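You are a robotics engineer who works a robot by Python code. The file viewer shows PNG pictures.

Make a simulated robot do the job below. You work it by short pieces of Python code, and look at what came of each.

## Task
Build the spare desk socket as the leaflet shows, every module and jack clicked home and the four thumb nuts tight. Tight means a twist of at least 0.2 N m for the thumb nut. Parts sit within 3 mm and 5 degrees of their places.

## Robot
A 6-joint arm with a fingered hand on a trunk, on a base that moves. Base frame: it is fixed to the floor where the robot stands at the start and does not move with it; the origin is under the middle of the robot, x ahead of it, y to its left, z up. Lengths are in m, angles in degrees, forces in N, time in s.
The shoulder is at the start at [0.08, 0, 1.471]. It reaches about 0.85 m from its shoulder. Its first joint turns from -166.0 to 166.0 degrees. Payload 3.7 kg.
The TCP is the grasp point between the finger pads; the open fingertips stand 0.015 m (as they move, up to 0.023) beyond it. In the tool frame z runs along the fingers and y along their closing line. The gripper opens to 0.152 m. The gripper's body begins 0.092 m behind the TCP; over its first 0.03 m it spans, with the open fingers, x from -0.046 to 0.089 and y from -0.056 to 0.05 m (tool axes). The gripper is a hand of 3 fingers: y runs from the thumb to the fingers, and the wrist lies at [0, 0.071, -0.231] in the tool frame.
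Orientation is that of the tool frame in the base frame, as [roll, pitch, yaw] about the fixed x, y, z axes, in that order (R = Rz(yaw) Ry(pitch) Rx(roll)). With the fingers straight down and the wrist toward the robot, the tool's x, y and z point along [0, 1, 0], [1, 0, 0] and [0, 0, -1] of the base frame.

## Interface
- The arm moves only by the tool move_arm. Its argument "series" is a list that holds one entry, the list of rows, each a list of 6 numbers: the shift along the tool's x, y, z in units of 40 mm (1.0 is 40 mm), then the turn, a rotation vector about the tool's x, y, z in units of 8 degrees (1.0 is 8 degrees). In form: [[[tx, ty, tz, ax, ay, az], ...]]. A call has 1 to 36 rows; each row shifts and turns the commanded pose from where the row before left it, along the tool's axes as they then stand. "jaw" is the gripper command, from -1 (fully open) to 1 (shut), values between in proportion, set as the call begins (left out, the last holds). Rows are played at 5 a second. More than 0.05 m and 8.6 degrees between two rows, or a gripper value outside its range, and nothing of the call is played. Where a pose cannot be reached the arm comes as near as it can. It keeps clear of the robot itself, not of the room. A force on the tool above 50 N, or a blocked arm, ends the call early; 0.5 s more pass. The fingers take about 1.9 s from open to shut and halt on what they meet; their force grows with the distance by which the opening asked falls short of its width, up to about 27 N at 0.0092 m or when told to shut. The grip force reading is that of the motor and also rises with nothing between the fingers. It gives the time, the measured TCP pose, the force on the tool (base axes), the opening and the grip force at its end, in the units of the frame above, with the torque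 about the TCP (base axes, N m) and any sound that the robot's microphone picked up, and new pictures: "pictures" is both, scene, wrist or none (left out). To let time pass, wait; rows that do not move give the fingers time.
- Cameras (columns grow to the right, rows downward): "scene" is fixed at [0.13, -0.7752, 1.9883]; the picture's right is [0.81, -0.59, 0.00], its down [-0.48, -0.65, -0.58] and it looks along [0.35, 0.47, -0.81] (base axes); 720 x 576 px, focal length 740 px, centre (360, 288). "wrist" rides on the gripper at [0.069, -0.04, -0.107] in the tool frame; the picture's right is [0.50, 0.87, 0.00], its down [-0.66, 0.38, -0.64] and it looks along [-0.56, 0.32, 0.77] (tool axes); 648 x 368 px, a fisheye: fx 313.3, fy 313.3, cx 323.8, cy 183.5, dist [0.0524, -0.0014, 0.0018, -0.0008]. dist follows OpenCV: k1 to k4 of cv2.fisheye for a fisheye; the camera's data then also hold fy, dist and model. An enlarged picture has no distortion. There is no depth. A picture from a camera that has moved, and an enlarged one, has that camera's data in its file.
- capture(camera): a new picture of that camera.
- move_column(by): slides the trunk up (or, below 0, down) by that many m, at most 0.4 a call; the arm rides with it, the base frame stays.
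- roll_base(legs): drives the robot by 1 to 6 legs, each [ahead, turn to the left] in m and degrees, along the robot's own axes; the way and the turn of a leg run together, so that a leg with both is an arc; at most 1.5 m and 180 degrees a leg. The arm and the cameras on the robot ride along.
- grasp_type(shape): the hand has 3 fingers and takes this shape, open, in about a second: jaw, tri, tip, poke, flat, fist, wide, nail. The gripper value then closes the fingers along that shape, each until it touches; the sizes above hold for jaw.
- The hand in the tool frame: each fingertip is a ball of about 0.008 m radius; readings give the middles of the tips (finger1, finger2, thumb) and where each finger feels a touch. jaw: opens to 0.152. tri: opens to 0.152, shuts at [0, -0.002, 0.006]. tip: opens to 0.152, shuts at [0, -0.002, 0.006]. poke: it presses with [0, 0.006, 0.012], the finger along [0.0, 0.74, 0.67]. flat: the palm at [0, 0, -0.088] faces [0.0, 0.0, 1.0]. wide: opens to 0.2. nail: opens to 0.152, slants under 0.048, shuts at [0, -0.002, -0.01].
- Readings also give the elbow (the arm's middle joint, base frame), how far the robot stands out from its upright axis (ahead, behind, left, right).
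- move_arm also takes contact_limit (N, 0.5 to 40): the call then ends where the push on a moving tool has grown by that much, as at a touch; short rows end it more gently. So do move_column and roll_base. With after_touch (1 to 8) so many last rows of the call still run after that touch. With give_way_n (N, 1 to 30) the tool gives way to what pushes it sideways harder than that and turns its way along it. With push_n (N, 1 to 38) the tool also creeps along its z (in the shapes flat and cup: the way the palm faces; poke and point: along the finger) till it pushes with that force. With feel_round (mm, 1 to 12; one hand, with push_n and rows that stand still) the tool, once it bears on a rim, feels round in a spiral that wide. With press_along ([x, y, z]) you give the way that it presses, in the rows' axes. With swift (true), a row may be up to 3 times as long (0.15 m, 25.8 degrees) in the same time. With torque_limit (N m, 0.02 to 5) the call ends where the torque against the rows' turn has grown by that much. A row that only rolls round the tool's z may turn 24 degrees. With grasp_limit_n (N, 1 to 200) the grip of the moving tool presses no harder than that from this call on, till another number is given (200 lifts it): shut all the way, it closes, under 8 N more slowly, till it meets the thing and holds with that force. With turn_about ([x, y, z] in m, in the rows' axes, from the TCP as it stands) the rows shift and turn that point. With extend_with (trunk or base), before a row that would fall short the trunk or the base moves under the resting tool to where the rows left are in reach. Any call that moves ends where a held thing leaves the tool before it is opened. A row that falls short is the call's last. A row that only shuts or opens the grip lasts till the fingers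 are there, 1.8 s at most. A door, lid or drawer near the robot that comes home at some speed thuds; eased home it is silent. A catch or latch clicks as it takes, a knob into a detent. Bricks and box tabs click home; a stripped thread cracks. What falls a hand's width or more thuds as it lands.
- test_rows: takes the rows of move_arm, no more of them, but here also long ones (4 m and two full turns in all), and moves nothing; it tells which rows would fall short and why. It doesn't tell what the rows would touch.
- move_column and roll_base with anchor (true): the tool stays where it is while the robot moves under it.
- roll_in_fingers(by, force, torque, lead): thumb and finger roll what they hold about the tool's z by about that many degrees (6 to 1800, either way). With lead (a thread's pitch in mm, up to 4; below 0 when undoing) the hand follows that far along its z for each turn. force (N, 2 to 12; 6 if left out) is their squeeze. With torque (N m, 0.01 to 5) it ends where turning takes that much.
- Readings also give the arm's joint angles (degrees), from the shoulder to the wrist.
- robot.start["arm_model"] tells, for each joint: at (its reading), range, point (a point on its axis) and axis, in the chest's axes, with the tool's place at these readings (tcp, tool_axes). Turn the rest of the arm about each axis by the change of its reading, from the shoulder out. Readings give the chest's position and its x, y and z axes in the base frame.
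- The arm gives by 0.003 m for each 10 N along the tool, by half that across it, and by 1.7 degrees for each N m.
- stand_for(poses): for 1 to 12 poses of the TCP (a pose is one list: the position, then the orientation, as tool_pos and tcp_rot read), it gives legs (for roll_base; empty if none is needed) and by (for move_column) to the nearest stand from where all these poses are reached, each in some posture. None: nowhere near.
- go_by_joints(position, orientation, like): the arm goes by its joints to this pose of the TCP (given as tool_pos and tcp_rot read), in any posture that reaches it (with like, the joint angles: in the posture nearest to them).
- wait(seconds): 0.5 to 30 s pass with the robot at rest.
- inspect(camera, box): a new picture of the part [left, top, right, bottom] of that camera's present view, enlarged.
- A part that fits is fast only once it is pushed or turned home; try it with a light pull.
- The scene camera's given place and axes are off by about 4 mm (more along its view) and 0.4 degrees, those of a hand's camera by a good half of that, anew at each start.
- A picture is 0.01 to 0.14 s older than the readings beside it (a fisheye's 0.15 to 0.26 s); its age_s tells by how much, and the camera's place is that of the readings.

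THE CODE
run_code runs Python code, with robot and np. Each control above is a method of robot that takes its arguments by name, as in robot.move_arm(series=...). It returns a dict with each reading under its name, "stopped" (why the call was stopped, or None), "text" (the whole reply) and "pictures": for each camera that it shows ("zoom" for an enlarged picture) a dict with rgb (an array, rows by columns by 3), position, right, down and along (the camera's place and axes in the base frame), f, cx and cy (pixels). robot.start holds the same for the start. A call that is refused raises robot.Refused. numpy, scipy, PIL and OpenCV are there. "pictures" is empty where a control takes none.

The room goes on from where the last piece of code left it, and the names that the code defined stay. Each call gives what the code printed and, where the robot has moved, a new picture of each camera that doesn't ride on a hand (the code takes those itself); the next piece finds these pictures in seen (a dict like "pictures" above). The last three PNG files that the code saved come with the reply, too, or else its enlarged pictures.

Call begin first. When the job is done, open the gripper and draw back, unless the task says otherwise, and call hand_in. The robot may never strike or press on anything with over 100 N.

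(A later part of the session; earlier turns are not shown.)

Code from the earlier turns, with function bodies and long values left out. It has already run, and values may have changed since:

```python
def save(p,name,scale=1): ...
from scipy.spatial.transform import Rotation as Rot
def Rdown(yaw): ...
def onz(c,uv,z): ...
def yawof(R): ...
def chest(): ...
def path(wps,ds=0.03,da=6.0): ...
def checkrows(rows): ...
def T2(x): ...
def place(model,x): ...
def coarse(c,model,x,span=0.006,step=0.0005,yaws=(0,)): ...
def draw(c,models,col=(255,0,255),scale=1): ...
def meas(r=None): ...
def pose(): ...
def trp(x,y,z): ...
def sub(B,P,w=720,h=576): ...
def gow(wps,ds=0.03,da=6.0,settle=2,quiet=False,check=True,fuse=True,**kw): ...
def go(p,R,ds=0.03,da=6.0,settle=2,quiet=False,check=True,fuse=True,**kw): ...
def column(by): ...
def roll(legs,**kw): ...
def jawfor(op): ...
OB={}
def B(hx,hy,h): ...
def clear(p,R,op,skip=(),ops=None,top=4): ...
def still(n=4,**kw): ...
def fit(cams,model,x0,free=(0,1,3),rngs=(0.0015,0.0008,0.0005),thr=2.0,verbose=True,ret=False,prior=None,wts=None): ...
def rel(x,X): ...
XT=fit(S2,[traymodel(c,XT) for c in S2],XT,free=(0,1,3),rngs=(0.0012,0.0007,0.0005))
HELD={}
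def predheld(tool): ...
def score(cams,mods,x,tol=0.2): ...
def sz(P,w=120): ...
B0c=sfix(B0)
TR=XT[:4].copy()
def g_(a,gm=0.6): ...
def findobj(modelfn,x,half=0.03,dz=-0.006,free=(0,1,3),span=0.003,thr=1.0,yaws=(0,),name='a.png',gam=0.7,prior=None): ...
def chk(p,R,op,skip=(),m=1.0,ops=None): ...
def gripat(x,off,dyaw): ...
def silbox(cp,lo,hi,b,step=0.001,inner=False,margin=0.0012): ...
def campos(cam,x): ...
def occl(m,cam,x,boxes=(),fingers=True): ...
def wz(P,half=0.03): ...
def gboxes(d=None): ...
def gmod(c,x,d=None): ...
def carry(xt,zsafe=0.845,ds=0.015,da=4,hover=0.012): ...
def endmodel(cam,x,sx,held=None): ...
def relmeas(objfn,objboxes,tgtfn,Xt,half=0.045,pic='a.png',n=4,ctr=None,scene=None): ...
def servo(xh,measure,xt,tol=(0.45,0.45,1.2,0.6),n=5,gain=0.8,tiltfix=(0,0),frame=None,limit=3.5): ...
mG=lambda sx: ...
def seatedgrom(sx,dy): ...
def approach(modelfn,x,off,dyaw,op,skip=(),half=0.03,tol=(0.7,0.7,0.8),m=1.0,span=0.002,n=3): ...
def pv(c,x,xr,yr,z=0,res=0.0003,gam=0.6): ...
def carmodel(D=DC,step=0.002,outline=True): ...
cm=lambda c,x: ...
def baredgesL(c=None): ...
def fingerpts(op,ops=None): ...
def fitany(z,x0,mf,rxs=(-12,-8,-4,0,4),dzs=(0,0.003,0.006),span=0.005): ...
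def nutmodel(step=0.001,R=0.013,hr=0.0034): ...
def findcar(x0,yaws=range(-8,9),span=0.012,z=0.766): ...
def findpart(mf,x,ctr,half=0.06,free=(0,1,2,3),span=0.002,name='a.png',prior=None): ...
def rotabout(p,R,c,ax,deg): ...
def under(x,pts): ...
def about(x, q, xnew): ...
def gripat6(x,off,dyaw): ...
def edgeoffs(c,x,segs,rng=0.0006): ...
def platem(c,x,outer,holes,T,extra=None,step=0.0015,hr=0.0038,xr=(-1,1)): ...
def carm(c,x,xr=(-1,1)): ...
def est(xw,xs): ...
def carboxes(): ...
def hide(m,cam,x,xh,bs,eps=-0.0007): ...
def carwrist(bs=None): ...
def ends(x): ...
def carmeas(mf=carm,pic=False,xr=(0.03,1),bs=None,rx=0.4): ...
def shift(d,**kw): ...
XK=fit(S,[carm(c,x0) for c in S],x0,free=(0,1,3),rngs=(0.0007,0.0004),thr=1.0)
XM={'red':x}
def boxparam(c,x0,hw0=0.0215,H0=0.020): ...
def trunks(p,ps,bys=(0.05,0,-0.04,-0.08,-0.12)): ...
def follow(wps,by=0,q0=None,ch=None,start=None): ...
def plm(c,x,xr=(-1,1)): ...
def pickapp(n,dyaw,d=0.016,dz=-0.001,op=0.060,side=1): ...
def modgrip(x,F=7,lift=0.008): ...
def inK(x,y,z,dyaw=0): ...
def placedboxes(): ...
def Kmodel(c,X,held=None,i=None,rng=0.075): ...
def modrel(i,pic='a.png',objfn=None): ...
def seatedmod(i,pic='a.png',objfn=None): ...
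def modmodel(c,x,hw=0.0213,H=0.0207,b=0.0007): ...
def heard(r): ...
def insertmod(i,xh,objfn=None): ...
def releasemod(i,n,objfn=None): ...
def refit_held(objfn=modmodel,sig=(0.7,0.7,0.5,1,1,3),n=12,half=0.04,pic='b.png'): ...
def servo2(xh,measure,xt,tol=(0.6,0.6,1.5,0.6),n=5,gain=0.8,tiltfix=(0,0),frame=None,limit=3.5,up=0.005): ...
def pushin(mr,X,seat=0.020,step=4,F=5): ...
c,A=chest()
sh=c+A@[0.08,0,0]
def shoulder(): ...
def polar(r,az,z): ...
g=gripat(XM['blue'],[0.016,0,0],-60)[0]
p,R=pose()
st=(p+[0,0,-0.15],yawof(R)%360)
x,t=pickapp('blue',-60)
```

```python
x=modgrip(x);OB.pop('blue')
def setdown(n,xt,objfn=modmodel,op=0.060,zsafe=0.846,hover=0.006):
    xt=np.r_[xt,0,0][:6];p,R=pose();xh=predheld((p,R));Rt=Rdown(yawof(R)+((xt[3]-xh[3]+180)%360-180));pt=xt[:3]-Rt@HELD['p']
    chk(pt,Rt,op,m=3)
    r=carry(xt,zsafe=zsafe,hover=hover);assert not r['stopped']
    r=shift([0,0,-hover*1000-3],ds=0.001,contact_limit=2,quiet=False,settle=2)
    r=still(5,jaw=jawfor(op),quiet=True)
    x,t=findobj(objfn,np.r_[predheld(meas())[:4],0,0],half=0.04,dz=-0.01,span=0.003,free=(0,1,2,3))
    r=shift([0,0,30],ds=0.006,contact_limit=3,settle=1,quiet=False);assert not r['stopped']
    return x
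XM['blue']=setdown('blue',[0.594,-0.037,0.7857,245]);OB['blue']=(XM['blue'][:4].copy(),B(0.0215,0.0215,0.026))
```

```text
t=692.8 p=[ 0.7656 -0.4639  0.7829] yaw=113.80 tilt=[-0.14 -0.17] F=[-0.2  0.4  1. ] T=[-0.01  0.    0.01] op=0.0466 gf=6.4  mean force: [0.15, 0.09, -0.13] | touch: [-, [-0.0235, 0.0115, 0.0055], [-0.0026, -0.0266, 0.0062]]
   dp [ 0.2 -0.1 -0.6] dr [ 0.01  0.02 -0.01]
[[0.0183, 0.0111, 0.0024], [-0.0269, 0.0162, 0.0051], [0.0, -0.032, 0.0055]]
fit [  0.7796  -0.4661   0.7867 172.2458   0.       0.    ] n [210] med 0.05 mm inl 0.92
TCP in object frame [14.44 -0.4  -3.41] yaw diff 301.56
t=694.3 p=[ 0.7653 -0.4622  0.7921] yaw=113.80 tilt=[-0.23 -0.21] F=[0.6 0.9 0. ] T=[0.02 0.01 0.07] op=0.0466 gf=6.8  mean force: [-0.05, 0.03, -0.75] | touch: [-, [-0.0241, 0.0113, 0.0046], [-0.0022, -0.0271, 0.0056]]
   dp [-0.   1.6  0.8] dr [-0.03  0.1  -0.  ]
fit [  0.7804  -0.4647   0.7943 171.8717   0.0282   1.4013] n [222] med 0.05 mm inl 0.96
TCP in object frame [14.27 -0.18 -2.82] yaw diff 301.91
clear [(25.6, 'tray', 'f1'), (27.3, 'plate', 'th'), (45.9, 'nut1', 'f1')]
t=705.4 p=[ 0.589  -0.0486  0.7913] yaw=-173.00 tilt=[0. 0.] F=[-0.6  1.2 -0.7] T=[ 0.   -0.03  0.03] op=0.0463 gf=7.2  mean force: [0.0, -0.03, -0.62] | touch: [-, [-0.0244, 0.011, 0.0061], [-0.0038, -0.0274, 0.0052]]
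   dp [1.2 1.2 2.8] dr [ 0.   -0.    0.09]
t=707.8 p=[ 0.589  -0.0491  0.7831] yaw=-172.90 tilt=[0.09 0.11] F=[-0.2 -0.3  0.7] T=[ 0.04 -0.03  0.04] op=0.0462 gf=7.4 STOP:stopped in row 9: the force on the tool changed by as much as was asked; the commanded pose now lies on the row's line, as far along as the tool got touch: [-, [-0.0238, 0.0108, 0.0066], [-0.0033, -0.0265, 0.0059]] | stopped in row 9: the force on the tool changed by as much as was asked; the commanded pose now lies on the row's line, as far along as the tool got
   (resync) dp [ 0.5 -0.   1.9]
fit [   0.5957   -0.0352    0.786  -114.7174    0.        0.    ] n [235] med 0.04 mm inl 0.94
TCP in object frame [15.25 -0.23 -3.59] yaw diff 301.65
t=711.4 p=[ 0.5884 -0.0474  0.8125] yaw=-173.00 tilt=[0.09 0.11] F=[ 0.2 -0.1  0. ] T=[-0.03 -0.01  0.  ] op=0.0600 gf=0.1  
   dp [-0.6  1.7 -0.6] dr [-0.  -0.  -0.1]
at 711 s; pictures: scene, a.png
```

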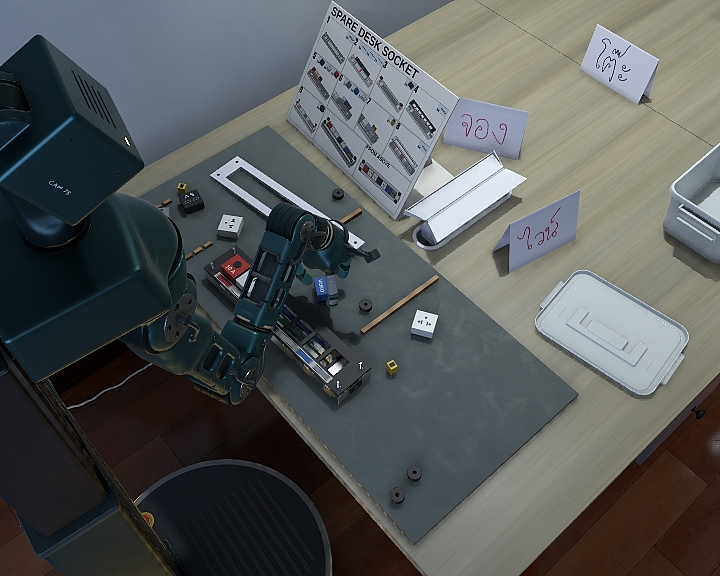

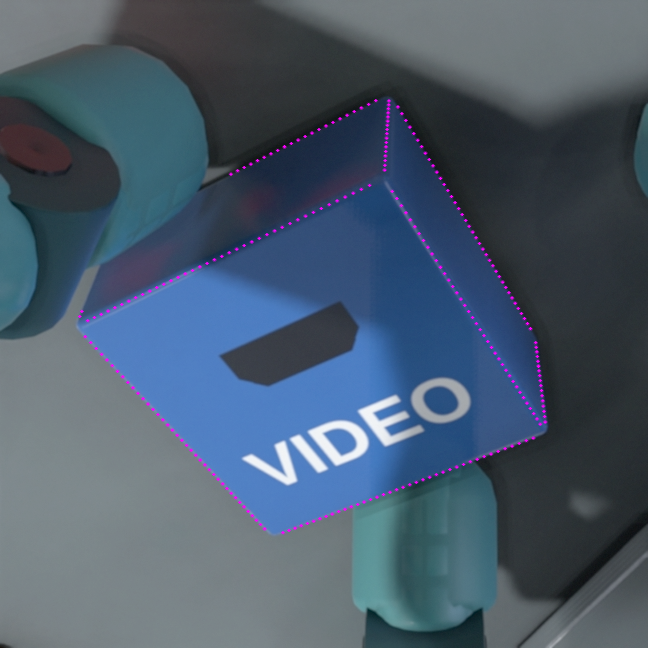

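```python
XM['blue'][3]%=360
column(0.10)
g=gripat(XM['w2'],[0.016,0,0],-60)[0];p,R=pose();st=(p,yawof(R)%360)
print(follow([(np.array([0.66,-0.15,0.85]),120),(np.r_[g[:2],0.85],66),(g,66)],0,start=st))
go([0.66,-0.15,0.85],Rdown(120),quiet=True,settle=0)
x,t=pickapp('w2',-60)
```

```text
t=713.1 p=[ 0.5896 -0.0491  0.912 ] yaw=-173.00 tilt=[-0.01  0.1 ] F=[ 0.   0.  -0.5] T=[-0.03  0.   -0.02] op=0.0600 gf=0.0  
[(0.0, [-16, 21, 85, -39, -94, -110]), (0.0, [-7, 38, 56, -36, -112, -67]), (0.1, [-7, 43, 31, -33, -96, -55])]
fit [  0.6989  -0.2204   0.7852 125.8492   0.       0.    ] n [205] med 0.03 mm inl 0.90
TCP in object frame [16.08 -1.4  29.83] yaw diff 300.42
clear [(14.8, 'rail2', 'f1'), (41.8, 'nut1', 'f1'), (65.3, 'jack1', 'th')]
fit [  0.6991  -0.2199   0.7852 125.7243   0.       0.    ] n [208] med 0.09 mm inl 0.90
TCP in object frame [14.5  -1.31 16.22] yaw diff 300.10
t=722.1 p=[ 0.6905 -0.2044  0.783 ] yaw=65.80 tilt=[-0.14  0.17] F=[ 0.3 -0.4  0.1] T=[ 0.01  0.02 -0.03] op=0.0600 gf=0.0  mean force: [0.25, 0.15, 0.28]
   dp [-0.7  1.8 -1.2] dr [0.17 0.14 0.08]
fit [  0.6991  -0.2197   0.7852 125.7165   0.       0.    ] n [222] med 0.12 mm inl 0.89
TCP in object frame [16.59 -1.98 -1.36] yaw diff 300.07
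grip err [ 0.82 -0.38 -0.36]
at 722 s; pictures: scene, a.png
```

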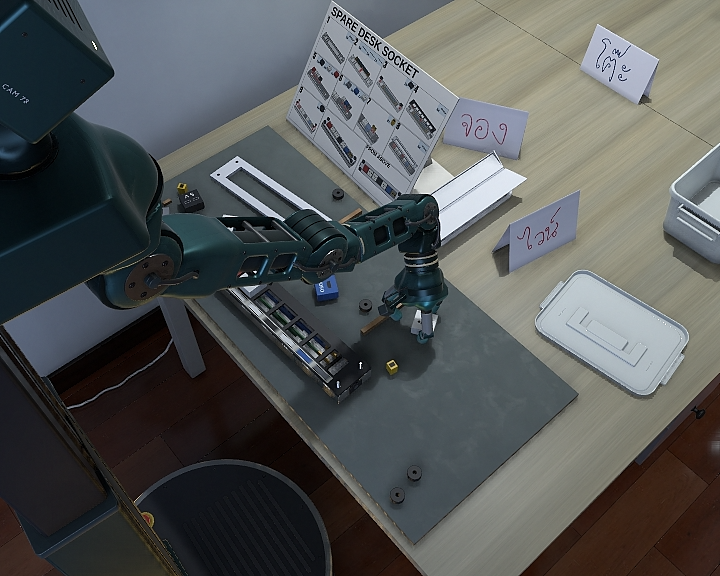

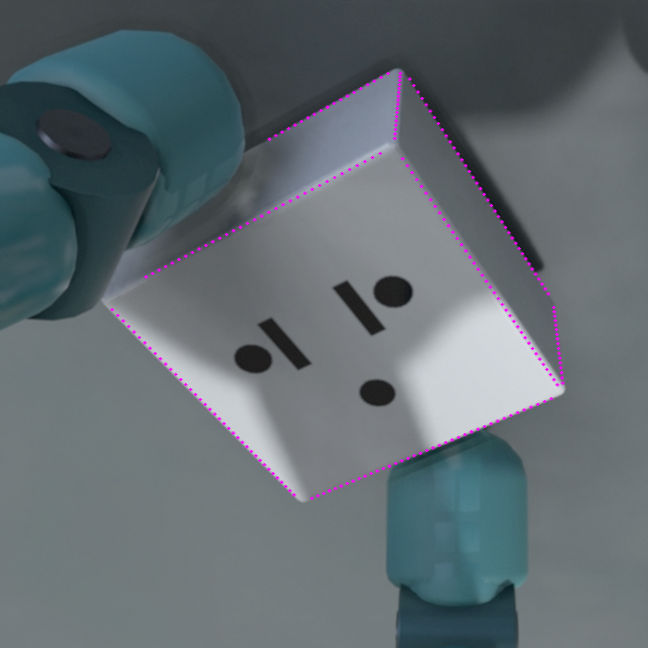

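```python
x=modgrip(x);OB.pop('w2')
p,R=pose();r=go(p+[-0.01,0,0.058],R,ds=0.008,quiet=True);column(0.08)
def Rout(ps,az,tau):
    ax=np.array([np.sin(np.radians(az)),-np.cos(np.radians(az)),0]);return Rot.from_rotvec(np.radians(tau)*ax).as_matrix()@Rdown(ps)
def crosspath(rel0,rel1,az,rr=0.46,dz=-0.52,tau=15):
    P=polar(rr,az,shoulder()[2]+dz);n=int(abs(rel1-rel0)/30)+1
    return [(P,Rout(az+rl,az,tau*min(1,max(0,(110-abs(rl))/50)))) for rl in np.linspace(rel0,rel1,n+1)]
print(Rout(0,0,15)[:,2])
for rr in (0.44,0.46,0.48):
    w=crosspath(66,-120,0,rr);print(rr,checkrows(path(w,0.02,6)))
```

```text
t=724.1 p=[ 0.6905 -0.2045  0.783 ] yaw=65.80 tilt=[-0.14  0.17] F=[ 0.1  0.2 -0.3] T=[ 0.01 -0.02  0.02] op=0.0451 gf=7.6  mean force: [0.05, 0.04, 0.09] | touch: [-, [-0.0242, 0.0111, 0.0062], [-0.0026, -0.0261, 0.0058]]
   dp [-0.5  0.5 -0.9] dr [-0.04 -0.02  0.01]
[[0.0169, 0.0101, 0.0026], [-0.0264, 0.0163, 0.0059], [-0.0005, -0.0321, 0.0064]]
fit [  0.6989  -0.2174   0.7861 125.4203   0.       0.    ] n [195] med 0.06 mm inl 0.91
TCP in object frame [14.62 -0.76 -2.25] yaw diff 300.37
t=725.6 p=[ 0.692  -0.2027  0.79  ] yaw=65.80 tilt=[-0.23  0.21] F=[1.3 0.4 0.3] T=[0.02 0.   0.02] op=0.0451 gf=7.3  mean force: [0.44, 0.07, -0.14] | touch: [-, [-0.0239, 0.0108, 0.006], [-0.0028, -0.0271, 0.0061]]
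   dp [ 0.9  2.4 -1.9] dr [-0.    0.07  0.01]
fit [  0.6996  -0.2162   0.7925 124.9617   0.9114   1.8909] n [213] med 0.04 mm inl 0.91
TCP in object frame [14.19 -0.5  -1.87] yaw diff 300.84
t=729.6 p=[ 0.6797 -0.2053  0.9295] yaw=65.80 tilt=[-0.14  0.17] F=[ 0.7  0.4 -0.3] T=[-0.02  0.    0.02] op=0.0449 gf=6.5  touch: [-, [-0.0245, 0.0108, 0.0056], [-0.0031, -0.0269, 0.0057]]
[ 0.2588  0.     -0.9659]
0.44 (np.float64(58.45651176936799), array([  8.8982,  19.3426,   0.    ,  82.8478,  36.8686, -86.1286, 114.1841]))
0.46 (np.float64(39.538564584304766), array([  8.4984,  22.94  ,   0.    ,  77.1249,  36.8728, -84.1926, 113.2193]))
0.48 (np.float64(17.843470563732257), array([  8.1338,  26.7414,   0.    ,  70.8016,  36.9659, -81.9599, 111.9836]))
at 730 s; pictures: scene, a.png
```

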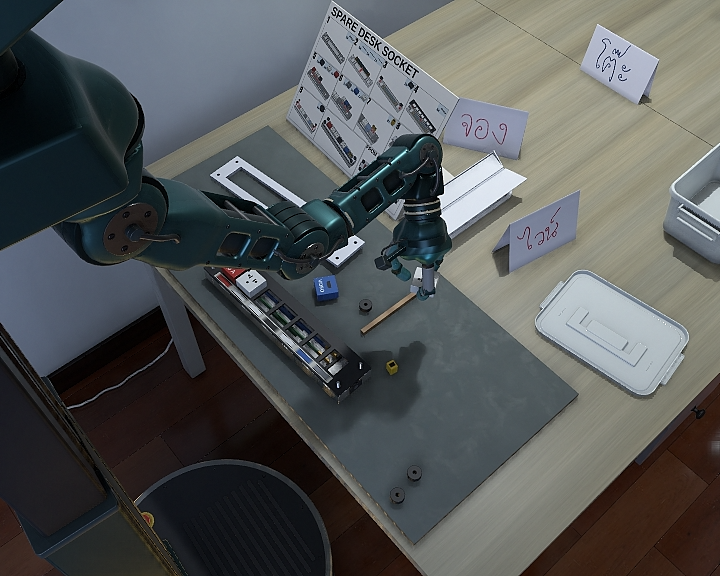

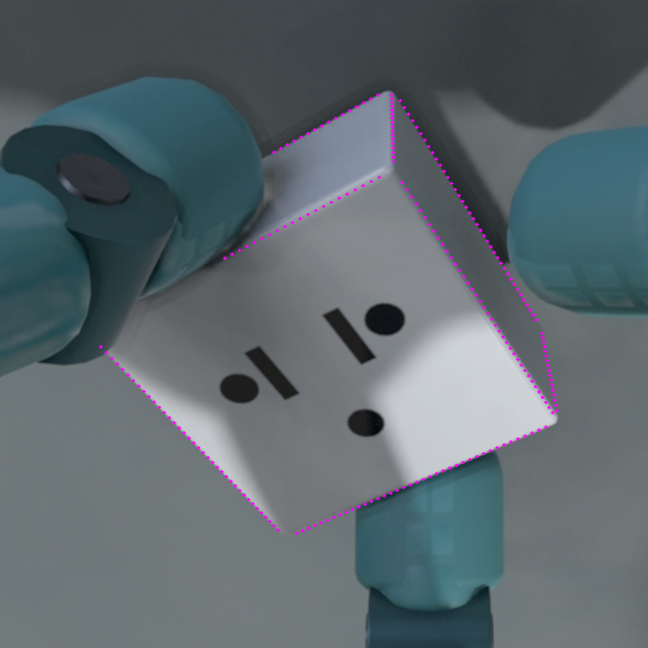

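```python
for dz in (-0.52,-0.55):
  for rr in (0.47,0.49,0.50,0.51,0.52,0.53):
    w=crosspath(66,-120,0,rr,dz);print(dz,rr,round(checkrows(path(w,0.02,6))[0],1),end=' | ')
  print()
```

```text
-0.52 0.47 29.1 | -0.52 0.49 5.5 | -0.52 0.5 0.0 | -0.52 0.51 0.0 | -0.52 0.52 0.0 | -0.52 0.53 0.1 | 
-0.55 0.47 0.0 | -0.55 0.49 0.0 | -0.55 0.5 0.0 | -0.55 0.51 0.0 | -0.55 0.52 15.3 | -0.55 0.53 39.9 |
at 730 s; pictures: none, as the robot has not moved
```

```python
def cross(rel0,rel1,az): return gow(crosspath(rel0,rel1,az,0.49,-0.55),ds=0.02,da=6,settle=1)
r=cross(66,-125,0);assert not r['stopped']
r=go(polar(0.36,0,0.92),Rdown(-130),quiet=True)
r=roll([[0,-56],[-0.35,0],[0,56],[0.13,0]]);print(shoulder())
```

```text
t=737.3 p=[ 0.7132 -0.2077  0.879 ] yaw=-108.97 tilt=[ 2.4  -0.09] F=[-0.2  0.2 -1.1] T=[ 0.    0.02 -0.04] op=0.0441 gf=7.0  touch: [-, [-0.0233, 0.011, 0.0063], [-0.0039, -0.0271, 0.0058]]
   dp [-0.4 -0.6  0.6] dr [ 0.14 -0.19 -0.35]
t=738.6 p=[ 0.7148 -0.2072  0.8777] yaw=-125.40 tilt=[ 0.3  -0.09] F=[-0.2  0.2 -0.6] T=[-0.03  0.01  0.01] op=0.0444 gf=7.0  touch: [-, [-0.0247, 0.0109, 0.0065], [-0.0029, -0.0258, 0.0059]]
   dp [ 1.2 -0.1 -0.7] dr [-0.09 -0.3  -0.4 ]
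t=749.4 p=[0.5093 0.0856 0.9213] yaw=-130.40 tilt=[ 0.08 -0.06] F=[0.  0.5 0. ] T=[ 0.01 -0.01 -0.01] op=0.0443 gf=7.2  touch: [-, [-0.0243, 0.0111, 0.0064], [-0.0027, -0.0258, 0.0061]]
[0.077, 0.09, -0.2] [0.074, 0.0892, 1.4284] [0.545, 0.268, 0.304, 0.304]
[0.154  0.089  1.4285]
at 749 s; pictures: scene
```

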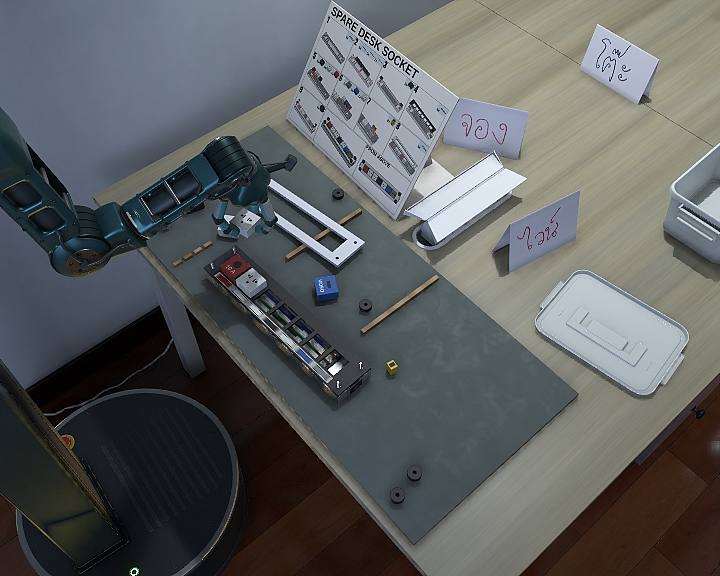

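```python
def findK(span=0.004,pic='c.png'):
    global XK,XT,TR
    S=[sz(trp(-0.125,0,0.03)),sz(trp(0.125,0,0.03))]
    def mm(c,X): 
        m=carm(c,X);return occl(m,c,X,[(np.array(lo)-0.0007,np.array(hi)+0.0007) for lo,hi in placedboxes()])
    c=S[1];x=coarse(c,mm(c,XK),XK,span,0.0003,yaws=(-0.3,0,0.3))
    x=fit(S,[mm(c,x) for c in S],x,free=(0,1,3),rngs=(0.001,0.0006,0.0004),thr=1.0)
    print('moved',np.round(rel(x,XK)[0]*1000,1),round(x[3]-XK[3],2))
    XT=XT.copy();XT[:2]+=x[:2]-XK[:2];XT[3]+=x[3]-XK[3];TR=XT[:4].copy();XK=x;OB['tray']=(TR,OB['tray'][1])
    if pic: save(np.hstack([draw(dict(c,rgb=g_(c['rgb'],0.7)),[place(mm(c,XK),XK)]) for c in S]),pic)
findK()
r=carry(inK(-0.048,0,0.029),zsafe=0.85,hover=0.014);print(r['joint angles'])
x=refit_held(pic=None);xh=modrel(2)
xh,ok=servo2(xh,lambda:modrel(2),inK(-0.048,0,0.0285),tiltfix=(0.8,0.8),frame=XK)
```

```text
fit [  0.4855  -0.0499   0.7943 -82.6906   0.       0.    ] n [1007, 1298] med 0.09 mm inl 0.93
moved [-0.1  0.1  0. ] 0.0
t=756.4 p=[ 0.4816 -0.0162  0.8354] yaw=-141.80 tilt=[0.11 0.34] F=[ 0.2 -0.2  0.6] T=[ 0.01 -0.02 -0.03] op=0.0443 gf=7.3  mean force: [-0.28, -0.25, -0.42] | touch: [-, [-0.0242, 0.0109, 0.006], [-0.0031, -0.0262, 0.0064]]
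   dp [0.8 0.2 0.5] dr [ 0.34 -0.11  0.05]
[28.9, 1.9, 0.0, 90.6, 37.6, -77.7, 109.5]
fit [  0.4795  -0.0023   0.8368 -82.6467  -0.8078   2.0686] n [211] med 0.06 mm inl 0.98
fit [  0.4794  -0.0023   0.8368 -82.6308  -0.8304   2.0901] n [212] med 0.06 mm inl 0.98
fit [  0.4794  -0.0012   0.7953 -82.6163   0.3037  -0.1917] n [214] med 0.04 mm inl 0.90
held in window frame [ 1.23  0.32 41.43] foot [ 0.28 -0.57 15.46] yaw 0.21 tilt [-1.95  2.11]
fit [  0.4794  -0.0012   0.7956 -82.6601   0.2459  -0.0021] n [191] med 0.03 mm inl 0.93
held in window frame [-0.21 -0.02 28.85] foot [-0.25 -0.19  2.85] yaw 0.23 tilt [-0.38  0.1 ]
servo err [-0.21 -0.02  0.35  0.23]
at 759 s; pictures: scene, c.png, a.png
```

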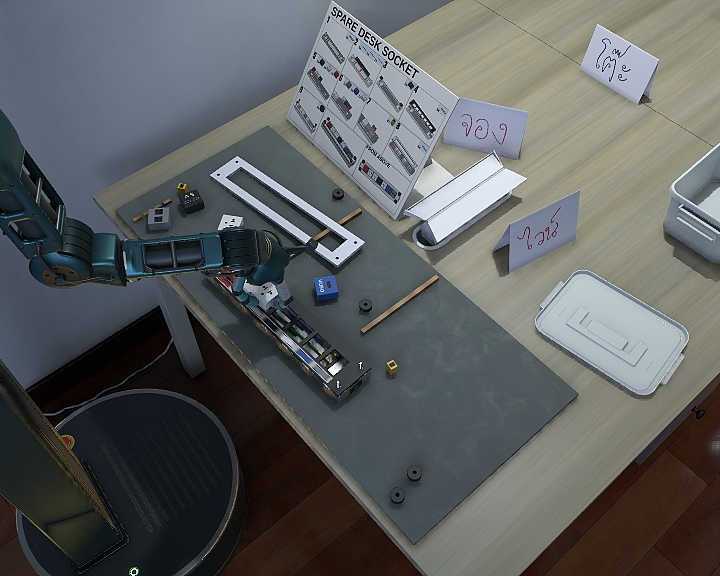

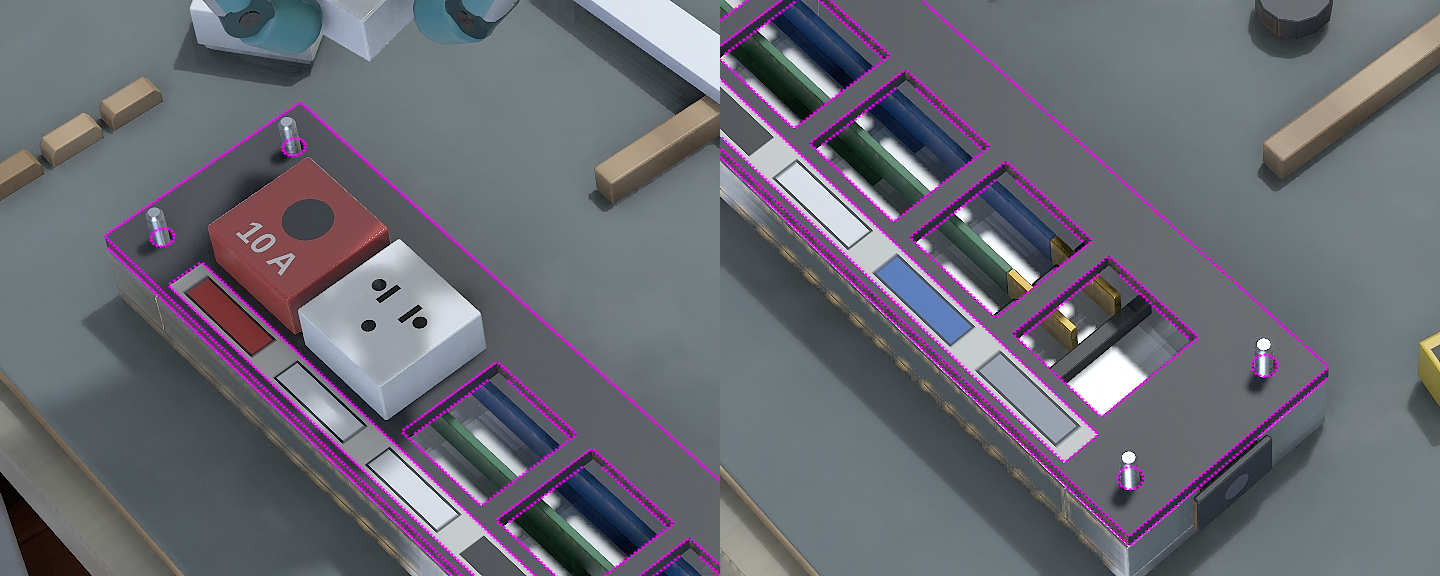

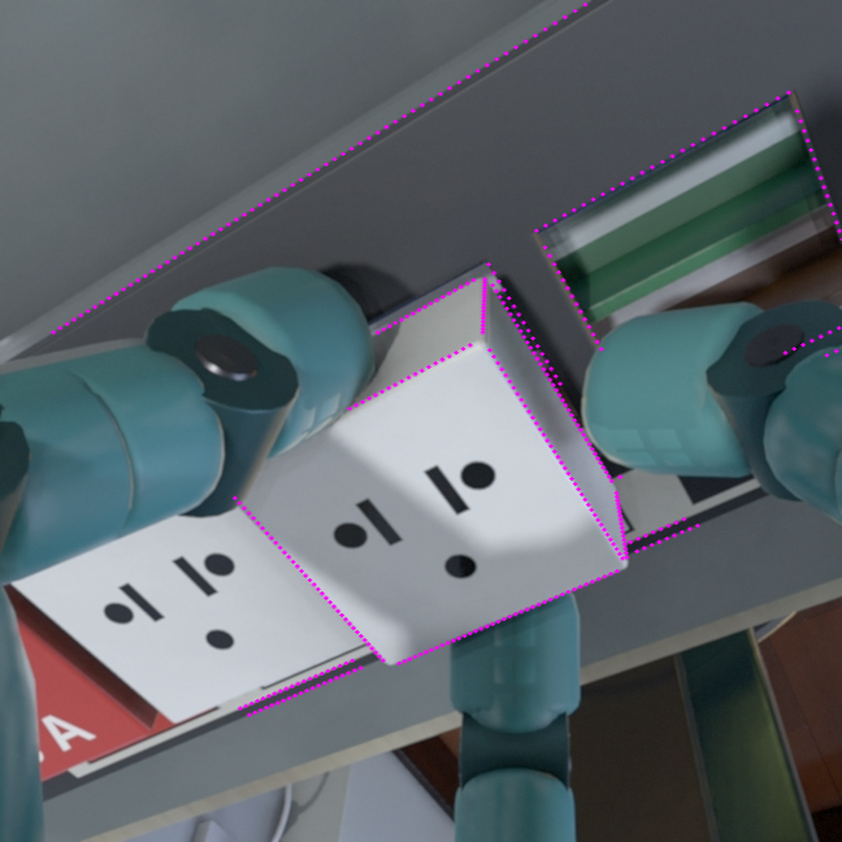

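```python
xh,H=pushin(lambda:modrel(2),inK(-0.048,0,0))
if H: releasemod(2,'w2')
S=[sz([0.45,0.33,0.775]),sz([0.43,0.2,0.775])];save(np.hstack([g_(c['rgb'],0.7) for c in S]),'b.png')
```

```text
fit [  0.4793  -0.0011   0.7953 -82.7442   0.0434   0.1756] n [190] med 0.06 mm inl 0.99
held in window frame [-0.16 -0.07 29.09] foot [-0.12 -0.17  3.09] yaw 0.31 tilt [-0.2  -0.07]
t=761.5 p=[ 0.4817 -0.015   0.8178] yaw=-141.77 tilt=[ 1.97 -1.37] F=[ 0.4 -0.6 -0.7] T=[ 0.02 -0.01 -0.01] op=0.0443 gf=7.1  mean force: [0.16, 0.01, -0.56] | touch: [-, [-0.0238, 0.0104, 0.0058], [-0.0033, -0.0264, 0.006]]
   dp [ 0.9  0.2 -0.8] dr [-0.11 -0.14  0.03]
fit [  0.4797  -0.0011   0.7947 -82.6204   0.1849  -0.0184] n [159] med 0.02 mm inl 0.89
held in window frame [ 0.11 -0.02 24.75] foot [ 0.08 -0.07 -1.25] yaw 0.05 tilt [-0.1   0.07]
t=765.0 p=[ 0.4809 -0.0153  0.8115] yaw=-141.67 tilt=[ 1.91 -1.29] F=[ 0.8 -1.2  1.9] T=[0.02 0.06 0.02] op=0.0444 gf=6.6  mean force: [0.03, -0.61, 2.46] | touch: [-, [-0.024, 0.0115, 0.0065], [-0.0025, -0.0258, 0.0063]] | heard: snap
   dp [ 0.1 -0.2  0.6] dr [-0.03 -0.08  0.13]
fit [  0.479   -0.0016   0.7937 -82.6672   0.0802   0.0847] n [171] med 0.02 mm inl 0.97
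held in window frame [ 0.06 -0.04 20.16] foot [-0.18 -0.39 -5.84] yaw 0.19 tilt [-0.78  0.53]
t=766.7 p=[ 0.4808 -0.0152  0.8113] yaw=-141.87 tilt=[ 1.99 -1.24] F=[ 0.7 -1.9  3.3] T=[0.06 0.05 0.  ] op=0.0444 gf=6.9  mean force: [0.63, -1.09, 4.07] | touch: [-, [-0.0238, 0.0111, 0.0053], [-0.003, -0.0272, 0.0062]]
   (resync) dp [-0.  -0.1  0.4]
fit [  0.4791  -0.0017   0.794  -82.6689   0.3114  -0.0362] n [172] med 0.02 mm inl 0.98
held in window frame [ 0.01  0.15 19.92] foot [-0.32 -0.6  -6.07] yaw 0.25 tilt [-1.65  0.74]
HEARD ['heard: snap']
t=771.3 p=[ 0.4808 -0.0142  0.8355] yaw=-141.77 tilt=[ 1.97 -1.37] F=[0.1 0.1 0.3] T=[ 0.01 -0.01  0.02] op=0.0584 gf=0.3  mean force: [0.31, 0.01, 0.36]
   dp [ 0.   1.  -1.8] dr [-0.14  0.02  0.1 ]
fit [  0.4791  -0.0015   0.7948 -82.691    0.4559   0.0027] n [313] med 0.05 mm inl 0.98
seated [ 0.38  1.12 21.46] 0.02
at 771 s; pictures: scene, a.png, b.png
```

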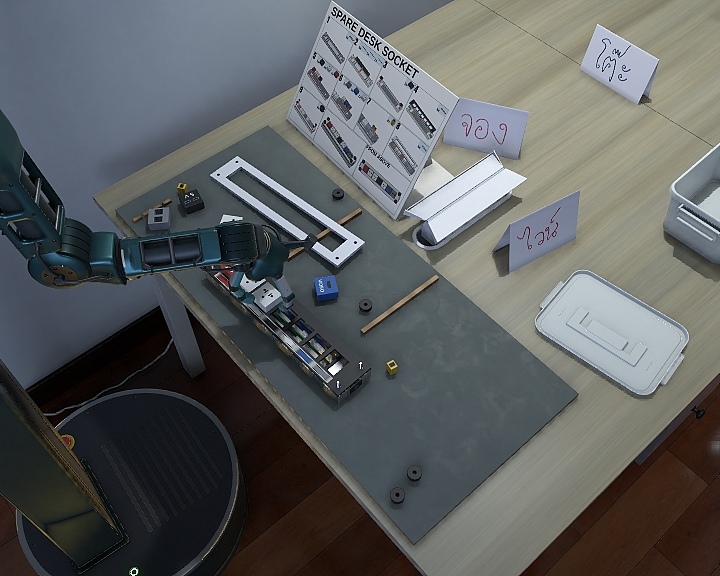

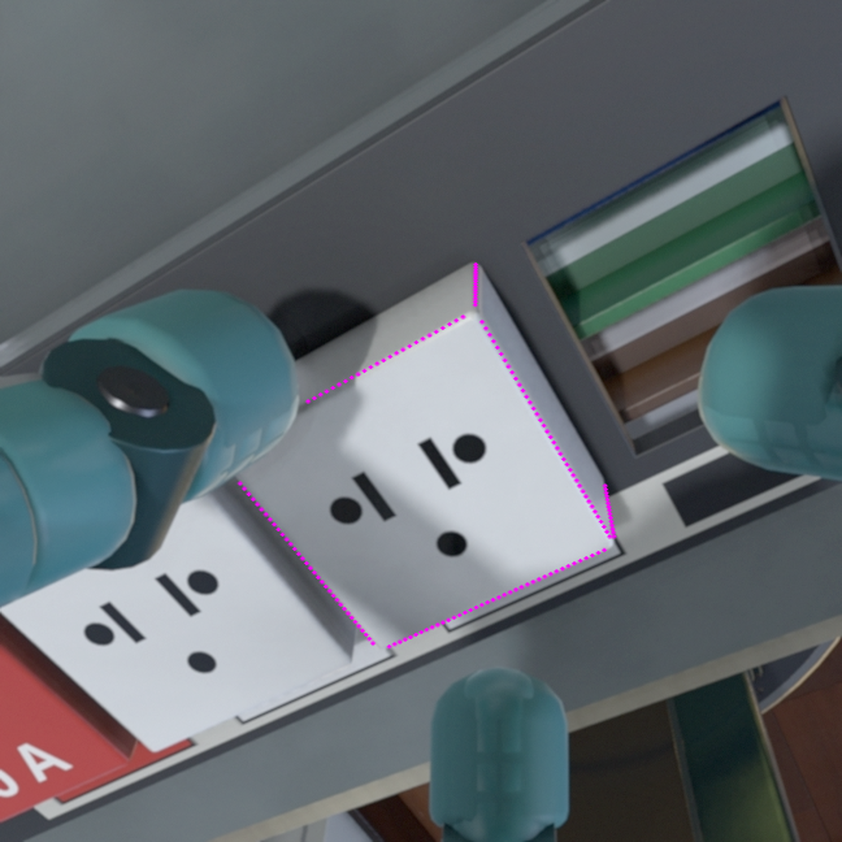

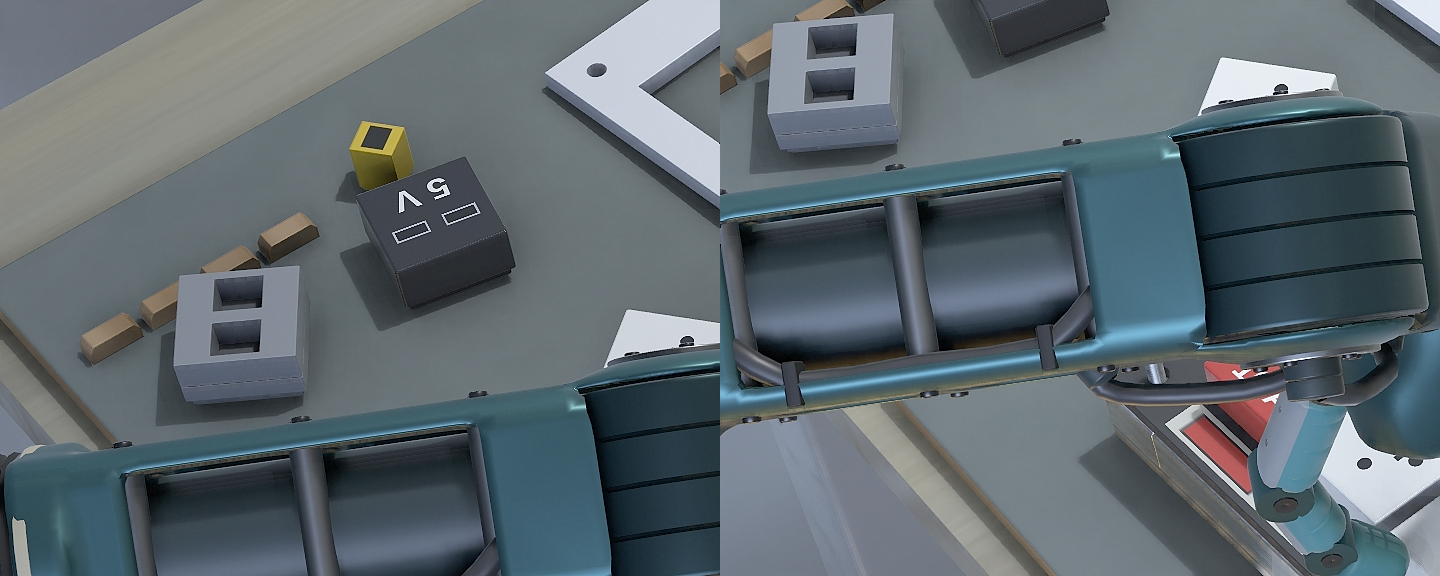

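```python
def jackmodel(c,x,hx=0.0072,hy=0.00825,H=0.019,b=0.0005):
    cp=campos(c,x);m=silbox(cp,(-hx,-hy,-H),(hx,hy,0),b,step=0.0007,inner=True,margin=0.0012)
    return occl(m,c,x)
c=S[0];best=None
for yw in range(0,180,6):
    x=np.array([0.497,0.380,0.782,yw,0,0]);m=jackmodel(c,x);k=m[0][:,2]>-0.010;m=(m[0][k],m[1][k])
    x=coarse(c,m,x,0.012,0.0006);x=fit([c],m,x,thr=1.0,verbose=False,rngs=(0.0008,0.0005));s=score([c],[m],x)/len(m[0])
    if best is None or s>best[0]: best=(s,x)
XJ={'jack2':best[1]};print(best)
x=np.array([0.5897,-0.2567,0.782,-6,0,0]);c1=sz(x[:3]);x=coarse(c1,jackmodel(c1,x),x,0.004,0.0004,yaws=(-4,0,4));XJ['jack1']=fit([c1],jackmodel(c1,x),x,thr=1.0)
for n in XJ: OB[n]=(XJ[n][:4].copy(),B(0.0072,0.0083,0.022))
for n in ('black','grey'): XM[n]=fit([c],modmodel(c,XM[n]),XM[n],thr=1.0);OB[n]=(XM[n][:4].copy(),B(0.0215,0.0215,0.026))
a=onz(c,np.array([85,345.]),0.770);b=onz(c,np.array([312,218.]),0.770);print(a,b)
OB['comb1']=(np.r_[(a+b)/2,np.degrees(np.arctan2(*(b-a)[1::-1]))],B(np.linalg.norm(b-a)/2+0.003,0.006,0.011))
c2=sub(B0c,[0.42,0.19,0.77]);c2=S[1]
OB['comb2']=(np.array([0.42,0.195,0.770,4.4]),B(0.055,0.008,0.011))
save(draw(dict(c,rgb=g_(c['rgb'],0.7)),[place(jackmodel(c,XJ['jack2']),XJ['jack2'])]+[place(modmodel(c,XM[n]),XM[n]) for n in ('black','grey')],scale=2),'a.png')
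s=shoulder()
for n in ('black','grey','w3'):
  for k in range(4):
    x=XM[n].copy();x[3]+=90*k;g,Rg=gripat(x,[0.016,0,0],180);az=np.degrees(np.arctan2(*(g-s)[1::-1]))
    print(n,k,'free dir',round(x[3]%360),'r %.3f az %.0f'%(np.hypot(*(g-s)[:2]),az),'rels',[round((x[3]+d-az+180)%360-180) for d in (180,60,-60)],clear(g,Rg,0.058,skip=(n,))[:3])
```

```text
(np.float64(0.8099345169538783), array([ 0.4957,  0.3788,  0.782 , 42.4919,  0.    ,  0.    ]))
fit [ 0.5909 -0.2556  0.782  -7.0922  0.      0.    ] n [183] med 0.11 mm inl 0.82
fit [  0.4923   0.3304   0.7857 171.9265   0.       0.    ] n [272] med 0.13 mm inl 0.65
fit [ 0.4126  0.3282  0.7857 60.0302  0.      0.    ] n [268] med 0.26 mm inl 0.53
[0.366  0.3623 0.77  ] [0.4609 0.3689 0.77  ]
black 0 free dir 172 r 0.405 az 37 rels [-45, -165, 75] [(-8.5, 'grey', 'th'), (-0.3, 'jack2', 'f1'), (18.5, 'comb1', 'th')]
black 1 free dir 262 r 0.407 az 34 rels [48, -72, 168] [(8.5, 'grey', 'f1'), (18.1, 'comb1', 'f1'), (35.7, 'w3', 'th')]
black 2 free dir 352 r 0.428 az 34 rels [138, 18, -102] [(-4.0, 'jack2', 'f2'), (22.4, 'comb1', 'f2'), (25.3, 'plate', 'th')]
black 3 free dir 82 r 0.426 az 37 rels [-135, 105, -15] [(-8.2, 'jack2', 'th'), (5.6, 'grey', 'f2'), (24.9, 'comb1', 'f2')]
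grey 0 free dir 60 r 0.367 az 44 rels [-164, 76, -44] [(1.7, 'comb1', 'th'), (19.9, 'black', 'f1'), (35.8, 'jack2', 'th')]
grey 1 free dir 150 r 0.348 az 45 rels [-75, 165, 45] [(2.2, 'comb1', 'th'), (27.2, 'black', 'f1'), (42.3, 'jack2', 'f1')]
grey 2 free dir 240 r 0.339 az 42 rels [18, -102, 138] [(6.4, 'comb1', 'f1'), (10.5, 'black', 'f2'), (60.2, 'jack2', 'f2')]
grey 3 free dir 330 r 0.359 az 41 rels [109, -11, -131] [(1.8, 'comb1', 'f2'), (4.1, 'black', 'th'), (52.3, 'jack2', 'f2')]
w3 0 free dir 222 r 0.380 az 18 rels [24, -96, 144] [(9.7, 'comb2', 'th'), (16.2, 'tray', 'th'), (38.8, 'plate', 'f2')]
w3 1 free dir 312 r 0.400 az 17 rels [115, -5, -125] [(18.1, 'comb2', 'f1'), (34.2, 'plate', 'th'), (36.6, 'tray', 'f1')]
w3 2 free dir 42 r 0.407 az 20 rels [-158, 82, -38] [(19.6, 'plate', 'th'), (34.9, 'comb2', 'f2'), (43.8, 'tray', 'f1')]
w3 3 free dir 132 r 0.387 az 21 rels [-69, 171, 51] [(20.1, 'tray', 'f2'), (21.4, 'comb2', 'f2'), (31.8, 'plate', 'f1')]
at 771 s; pictures: a.png
```

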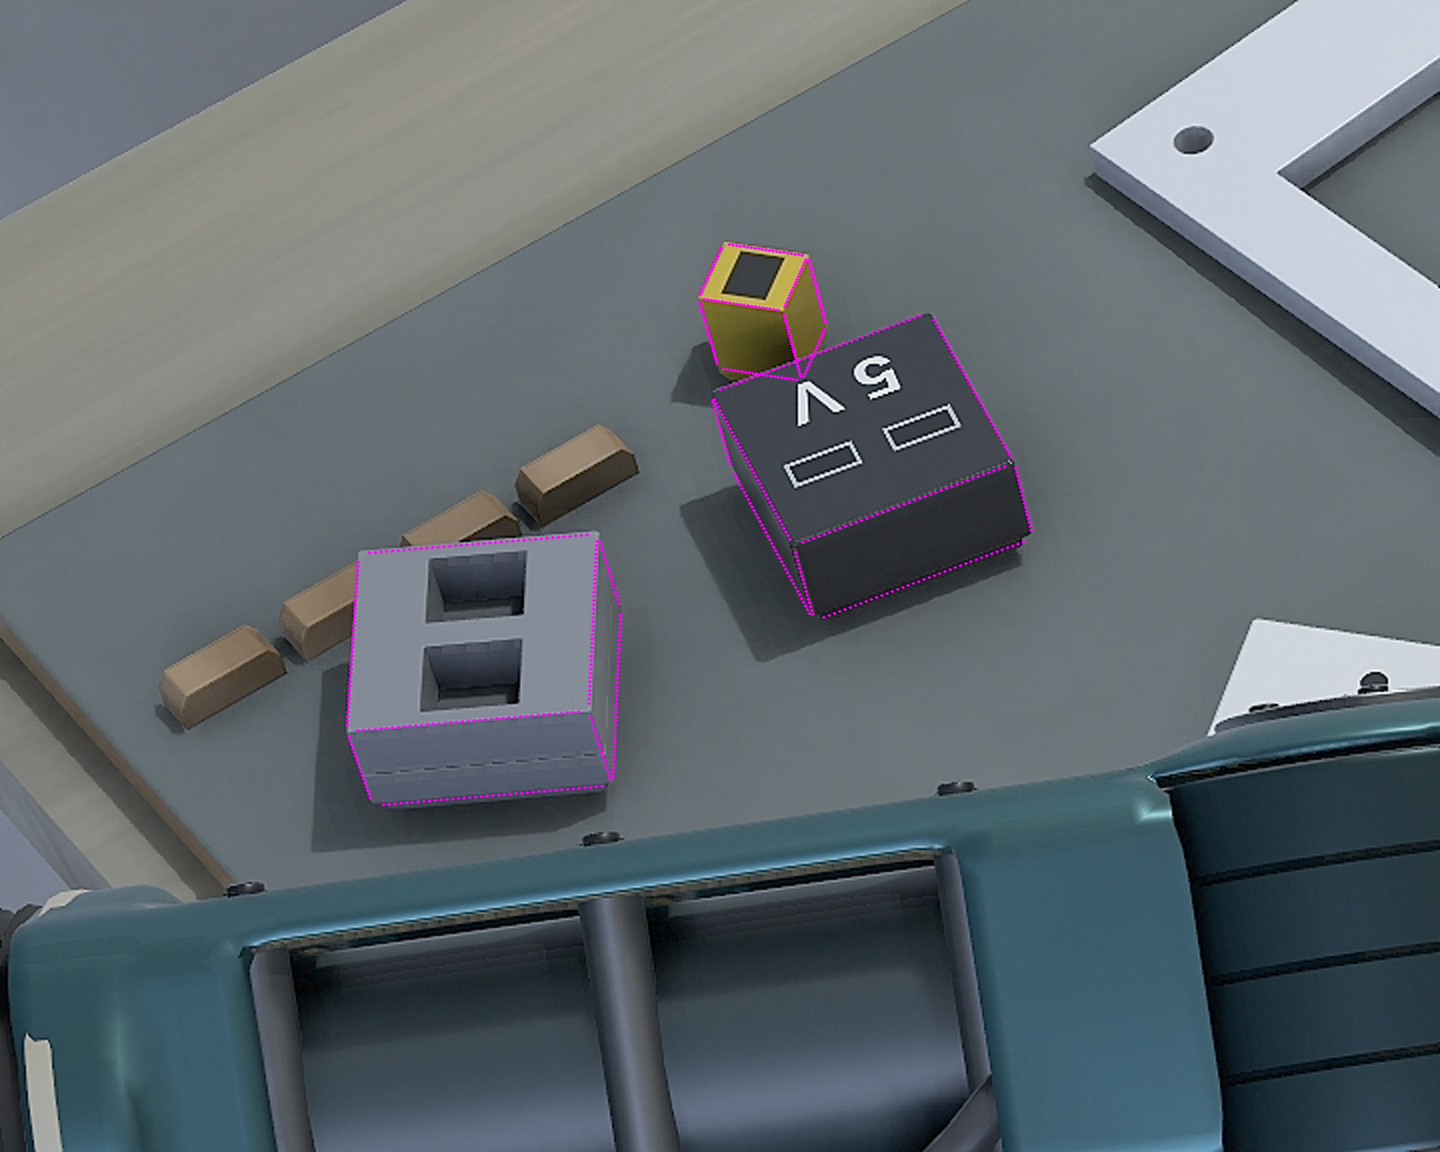

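```python
def boxclear(x,skip=()):
    o,R=T2(np.r_[x,0,0][:6]);P=np.array([o+R@[a,b,-0.022] for a in np.linspace(-.0215,.0215,5) for b in np.linspace(-.0215,.0215,5)]);best=9
    for n,(xx,bs) in OB.items():
        if n in skip: continue
        oo,Ro=T2(np.r_[xx,0,0][:6]);L=(P-oo)@Ro
        for lo,hi in bs: best=min(best,np.linalg.norm(np.maximum(np.maximum(np.array(lo)-L,L-np.array(hi)),0)[:,:2],axis=1).min())
    return best*1000
res=[]
for X in np.arange(0.42,0.60,0.01):
  for Y in np.arange(0.10,0.42,0.01):
    rr=np.hypot(X-s[0],Y-s[1]);az=np.degrees(np.arctan2(Y-s[1],X-s[0]))
    if not 0.30<rr<0.46: continue
    for yw in (85,100,115):
        x=np.array([X,Y,0.7857,yw,0,0]);bc=boxclear(x,('black',))
        if bc<10: continue
        x1=x.copy();x1[3]+=90;r1=(x1[3]+60-az+180)%360-180;r2=(yw+180-az+180)%360-180
        if not(-164<r1<-70 and -164<r2<-70): continue
        c1=clear(*gripat(x1,[0.015,0,0],60),0.06,skip=('black',))[0][0];c2=clear(*gripat(x,[0.016,0,0],180),0.06,skip=('black',))[0][0]
        res.append((min(bc,c1,c2),round(X,2),round(Y,2),yw,round(rr,3),round(r1),round(r2)))
for q in sorted(res)[::-1][:6]: print(q)
```

```text
(15.0, np.float64(0.46), np.float64(0.27), 85, np.float64(0.356), -156, -126)
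(14.2, np.float64(0.53), np.float64(0.29), 115, np.float64(0.427), -123, -93)
(13.4, np.float64(0.53), np.float64(0.31), 85, np.float64(0.437), -156, -126)
(12.8, np.float64(0.47), np.float64(0.27), 85, np.float64(0.365), -155, -125)
(12.6, np.float64(0.52), np.float64(0.31), 85, np.float64(0.428), -156, -126)
(12.5, np.float64(0.53), np.float64(0.3), 100, np.float64(0.432), -139, -109)
at 771 s; pictures: none, as the robot has not moved
```

```python
p,R=pose();go([0.52,0.12,0.885],Rdown(-110),quiet=True,settle=0);column(-0.025)
XM['black'][3]+=90
go([0.52,0.26,0.85],Rdown(-70),quiet=True,settle=0)
x,t=pickapp('black',60)
```

```text
t=773.8 p=[0.5194 0.1203 0.8575] yaw=-110.40 tilt=[-0.16 -0.15] F=[0.2 0.5 0.1] T=[ 0.04  0.   -0.02] op=0.0584 gf=0.1  
fit [  0.4896   0.3324   0.7867 261.5199   0.       0.    ] n [221] med 0.08 mm inl 0.99
TCP in object frame [19.81  3.13 27.59] yaw diff 60.37
clear [(4.9, 'grey', 'th'), (17.7, 'comb1', 'th'), (37.3, 'w3', 'f2')]
fit [  0.489    0.3325   0.7867 261.4196   0.       0.    ] n [219] med 0.15 mm inl 0.74
TCP in object frame [18.36  1.04 16.59] yaw diff 60.52
t=781.3 p=[0.4871 0.3148 0.785 ] yaw=-38.60 tilt=[ 0.02 -0.14] F=[-0.5  0.5 -0.8] T=[ 0.01  0.01 -0.02] op=0.0598 gf=0.0  mean force: [0.09, 0.17, -0.15]
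   dp [ 0.1 -0.3 -0.7] dr [-0.14 -0.02 -0.02]
fit [  0.4903   0.3332   0.7867 261.0672   0.       0.    ] n [186] med 0.13 mm inl 0.78
TCP in object frame [19.22  0.01 -2.31] yaw diff 60.33
grip err [ 1.72 -0.59 -1.31]
t=782.3 p=[0.4893 0.3161 0.7864] yaw=-39.10 tilt=[-0.05 -0.22] F=[-0.1  0.5 -0.3] T=[-0.04  0.02  0.  ] op=0.0598 gf=0.0  mean force: [0.17, -0.09, 0.16]
   dp [1.2 0.3 0.7] dr [-0.22  0.05 -0.17]
fit [  0.4908   0.3319   0.7867 261.3948   0.       0.    ] n [221] med 0.16 mm inl 0.83
TCP in object frame [16.74  0.29 -0.38] yaw diff 59.54
grip err [-0.76 -0.31  0.62]
at 782 s; pictures: scene, a.png
```

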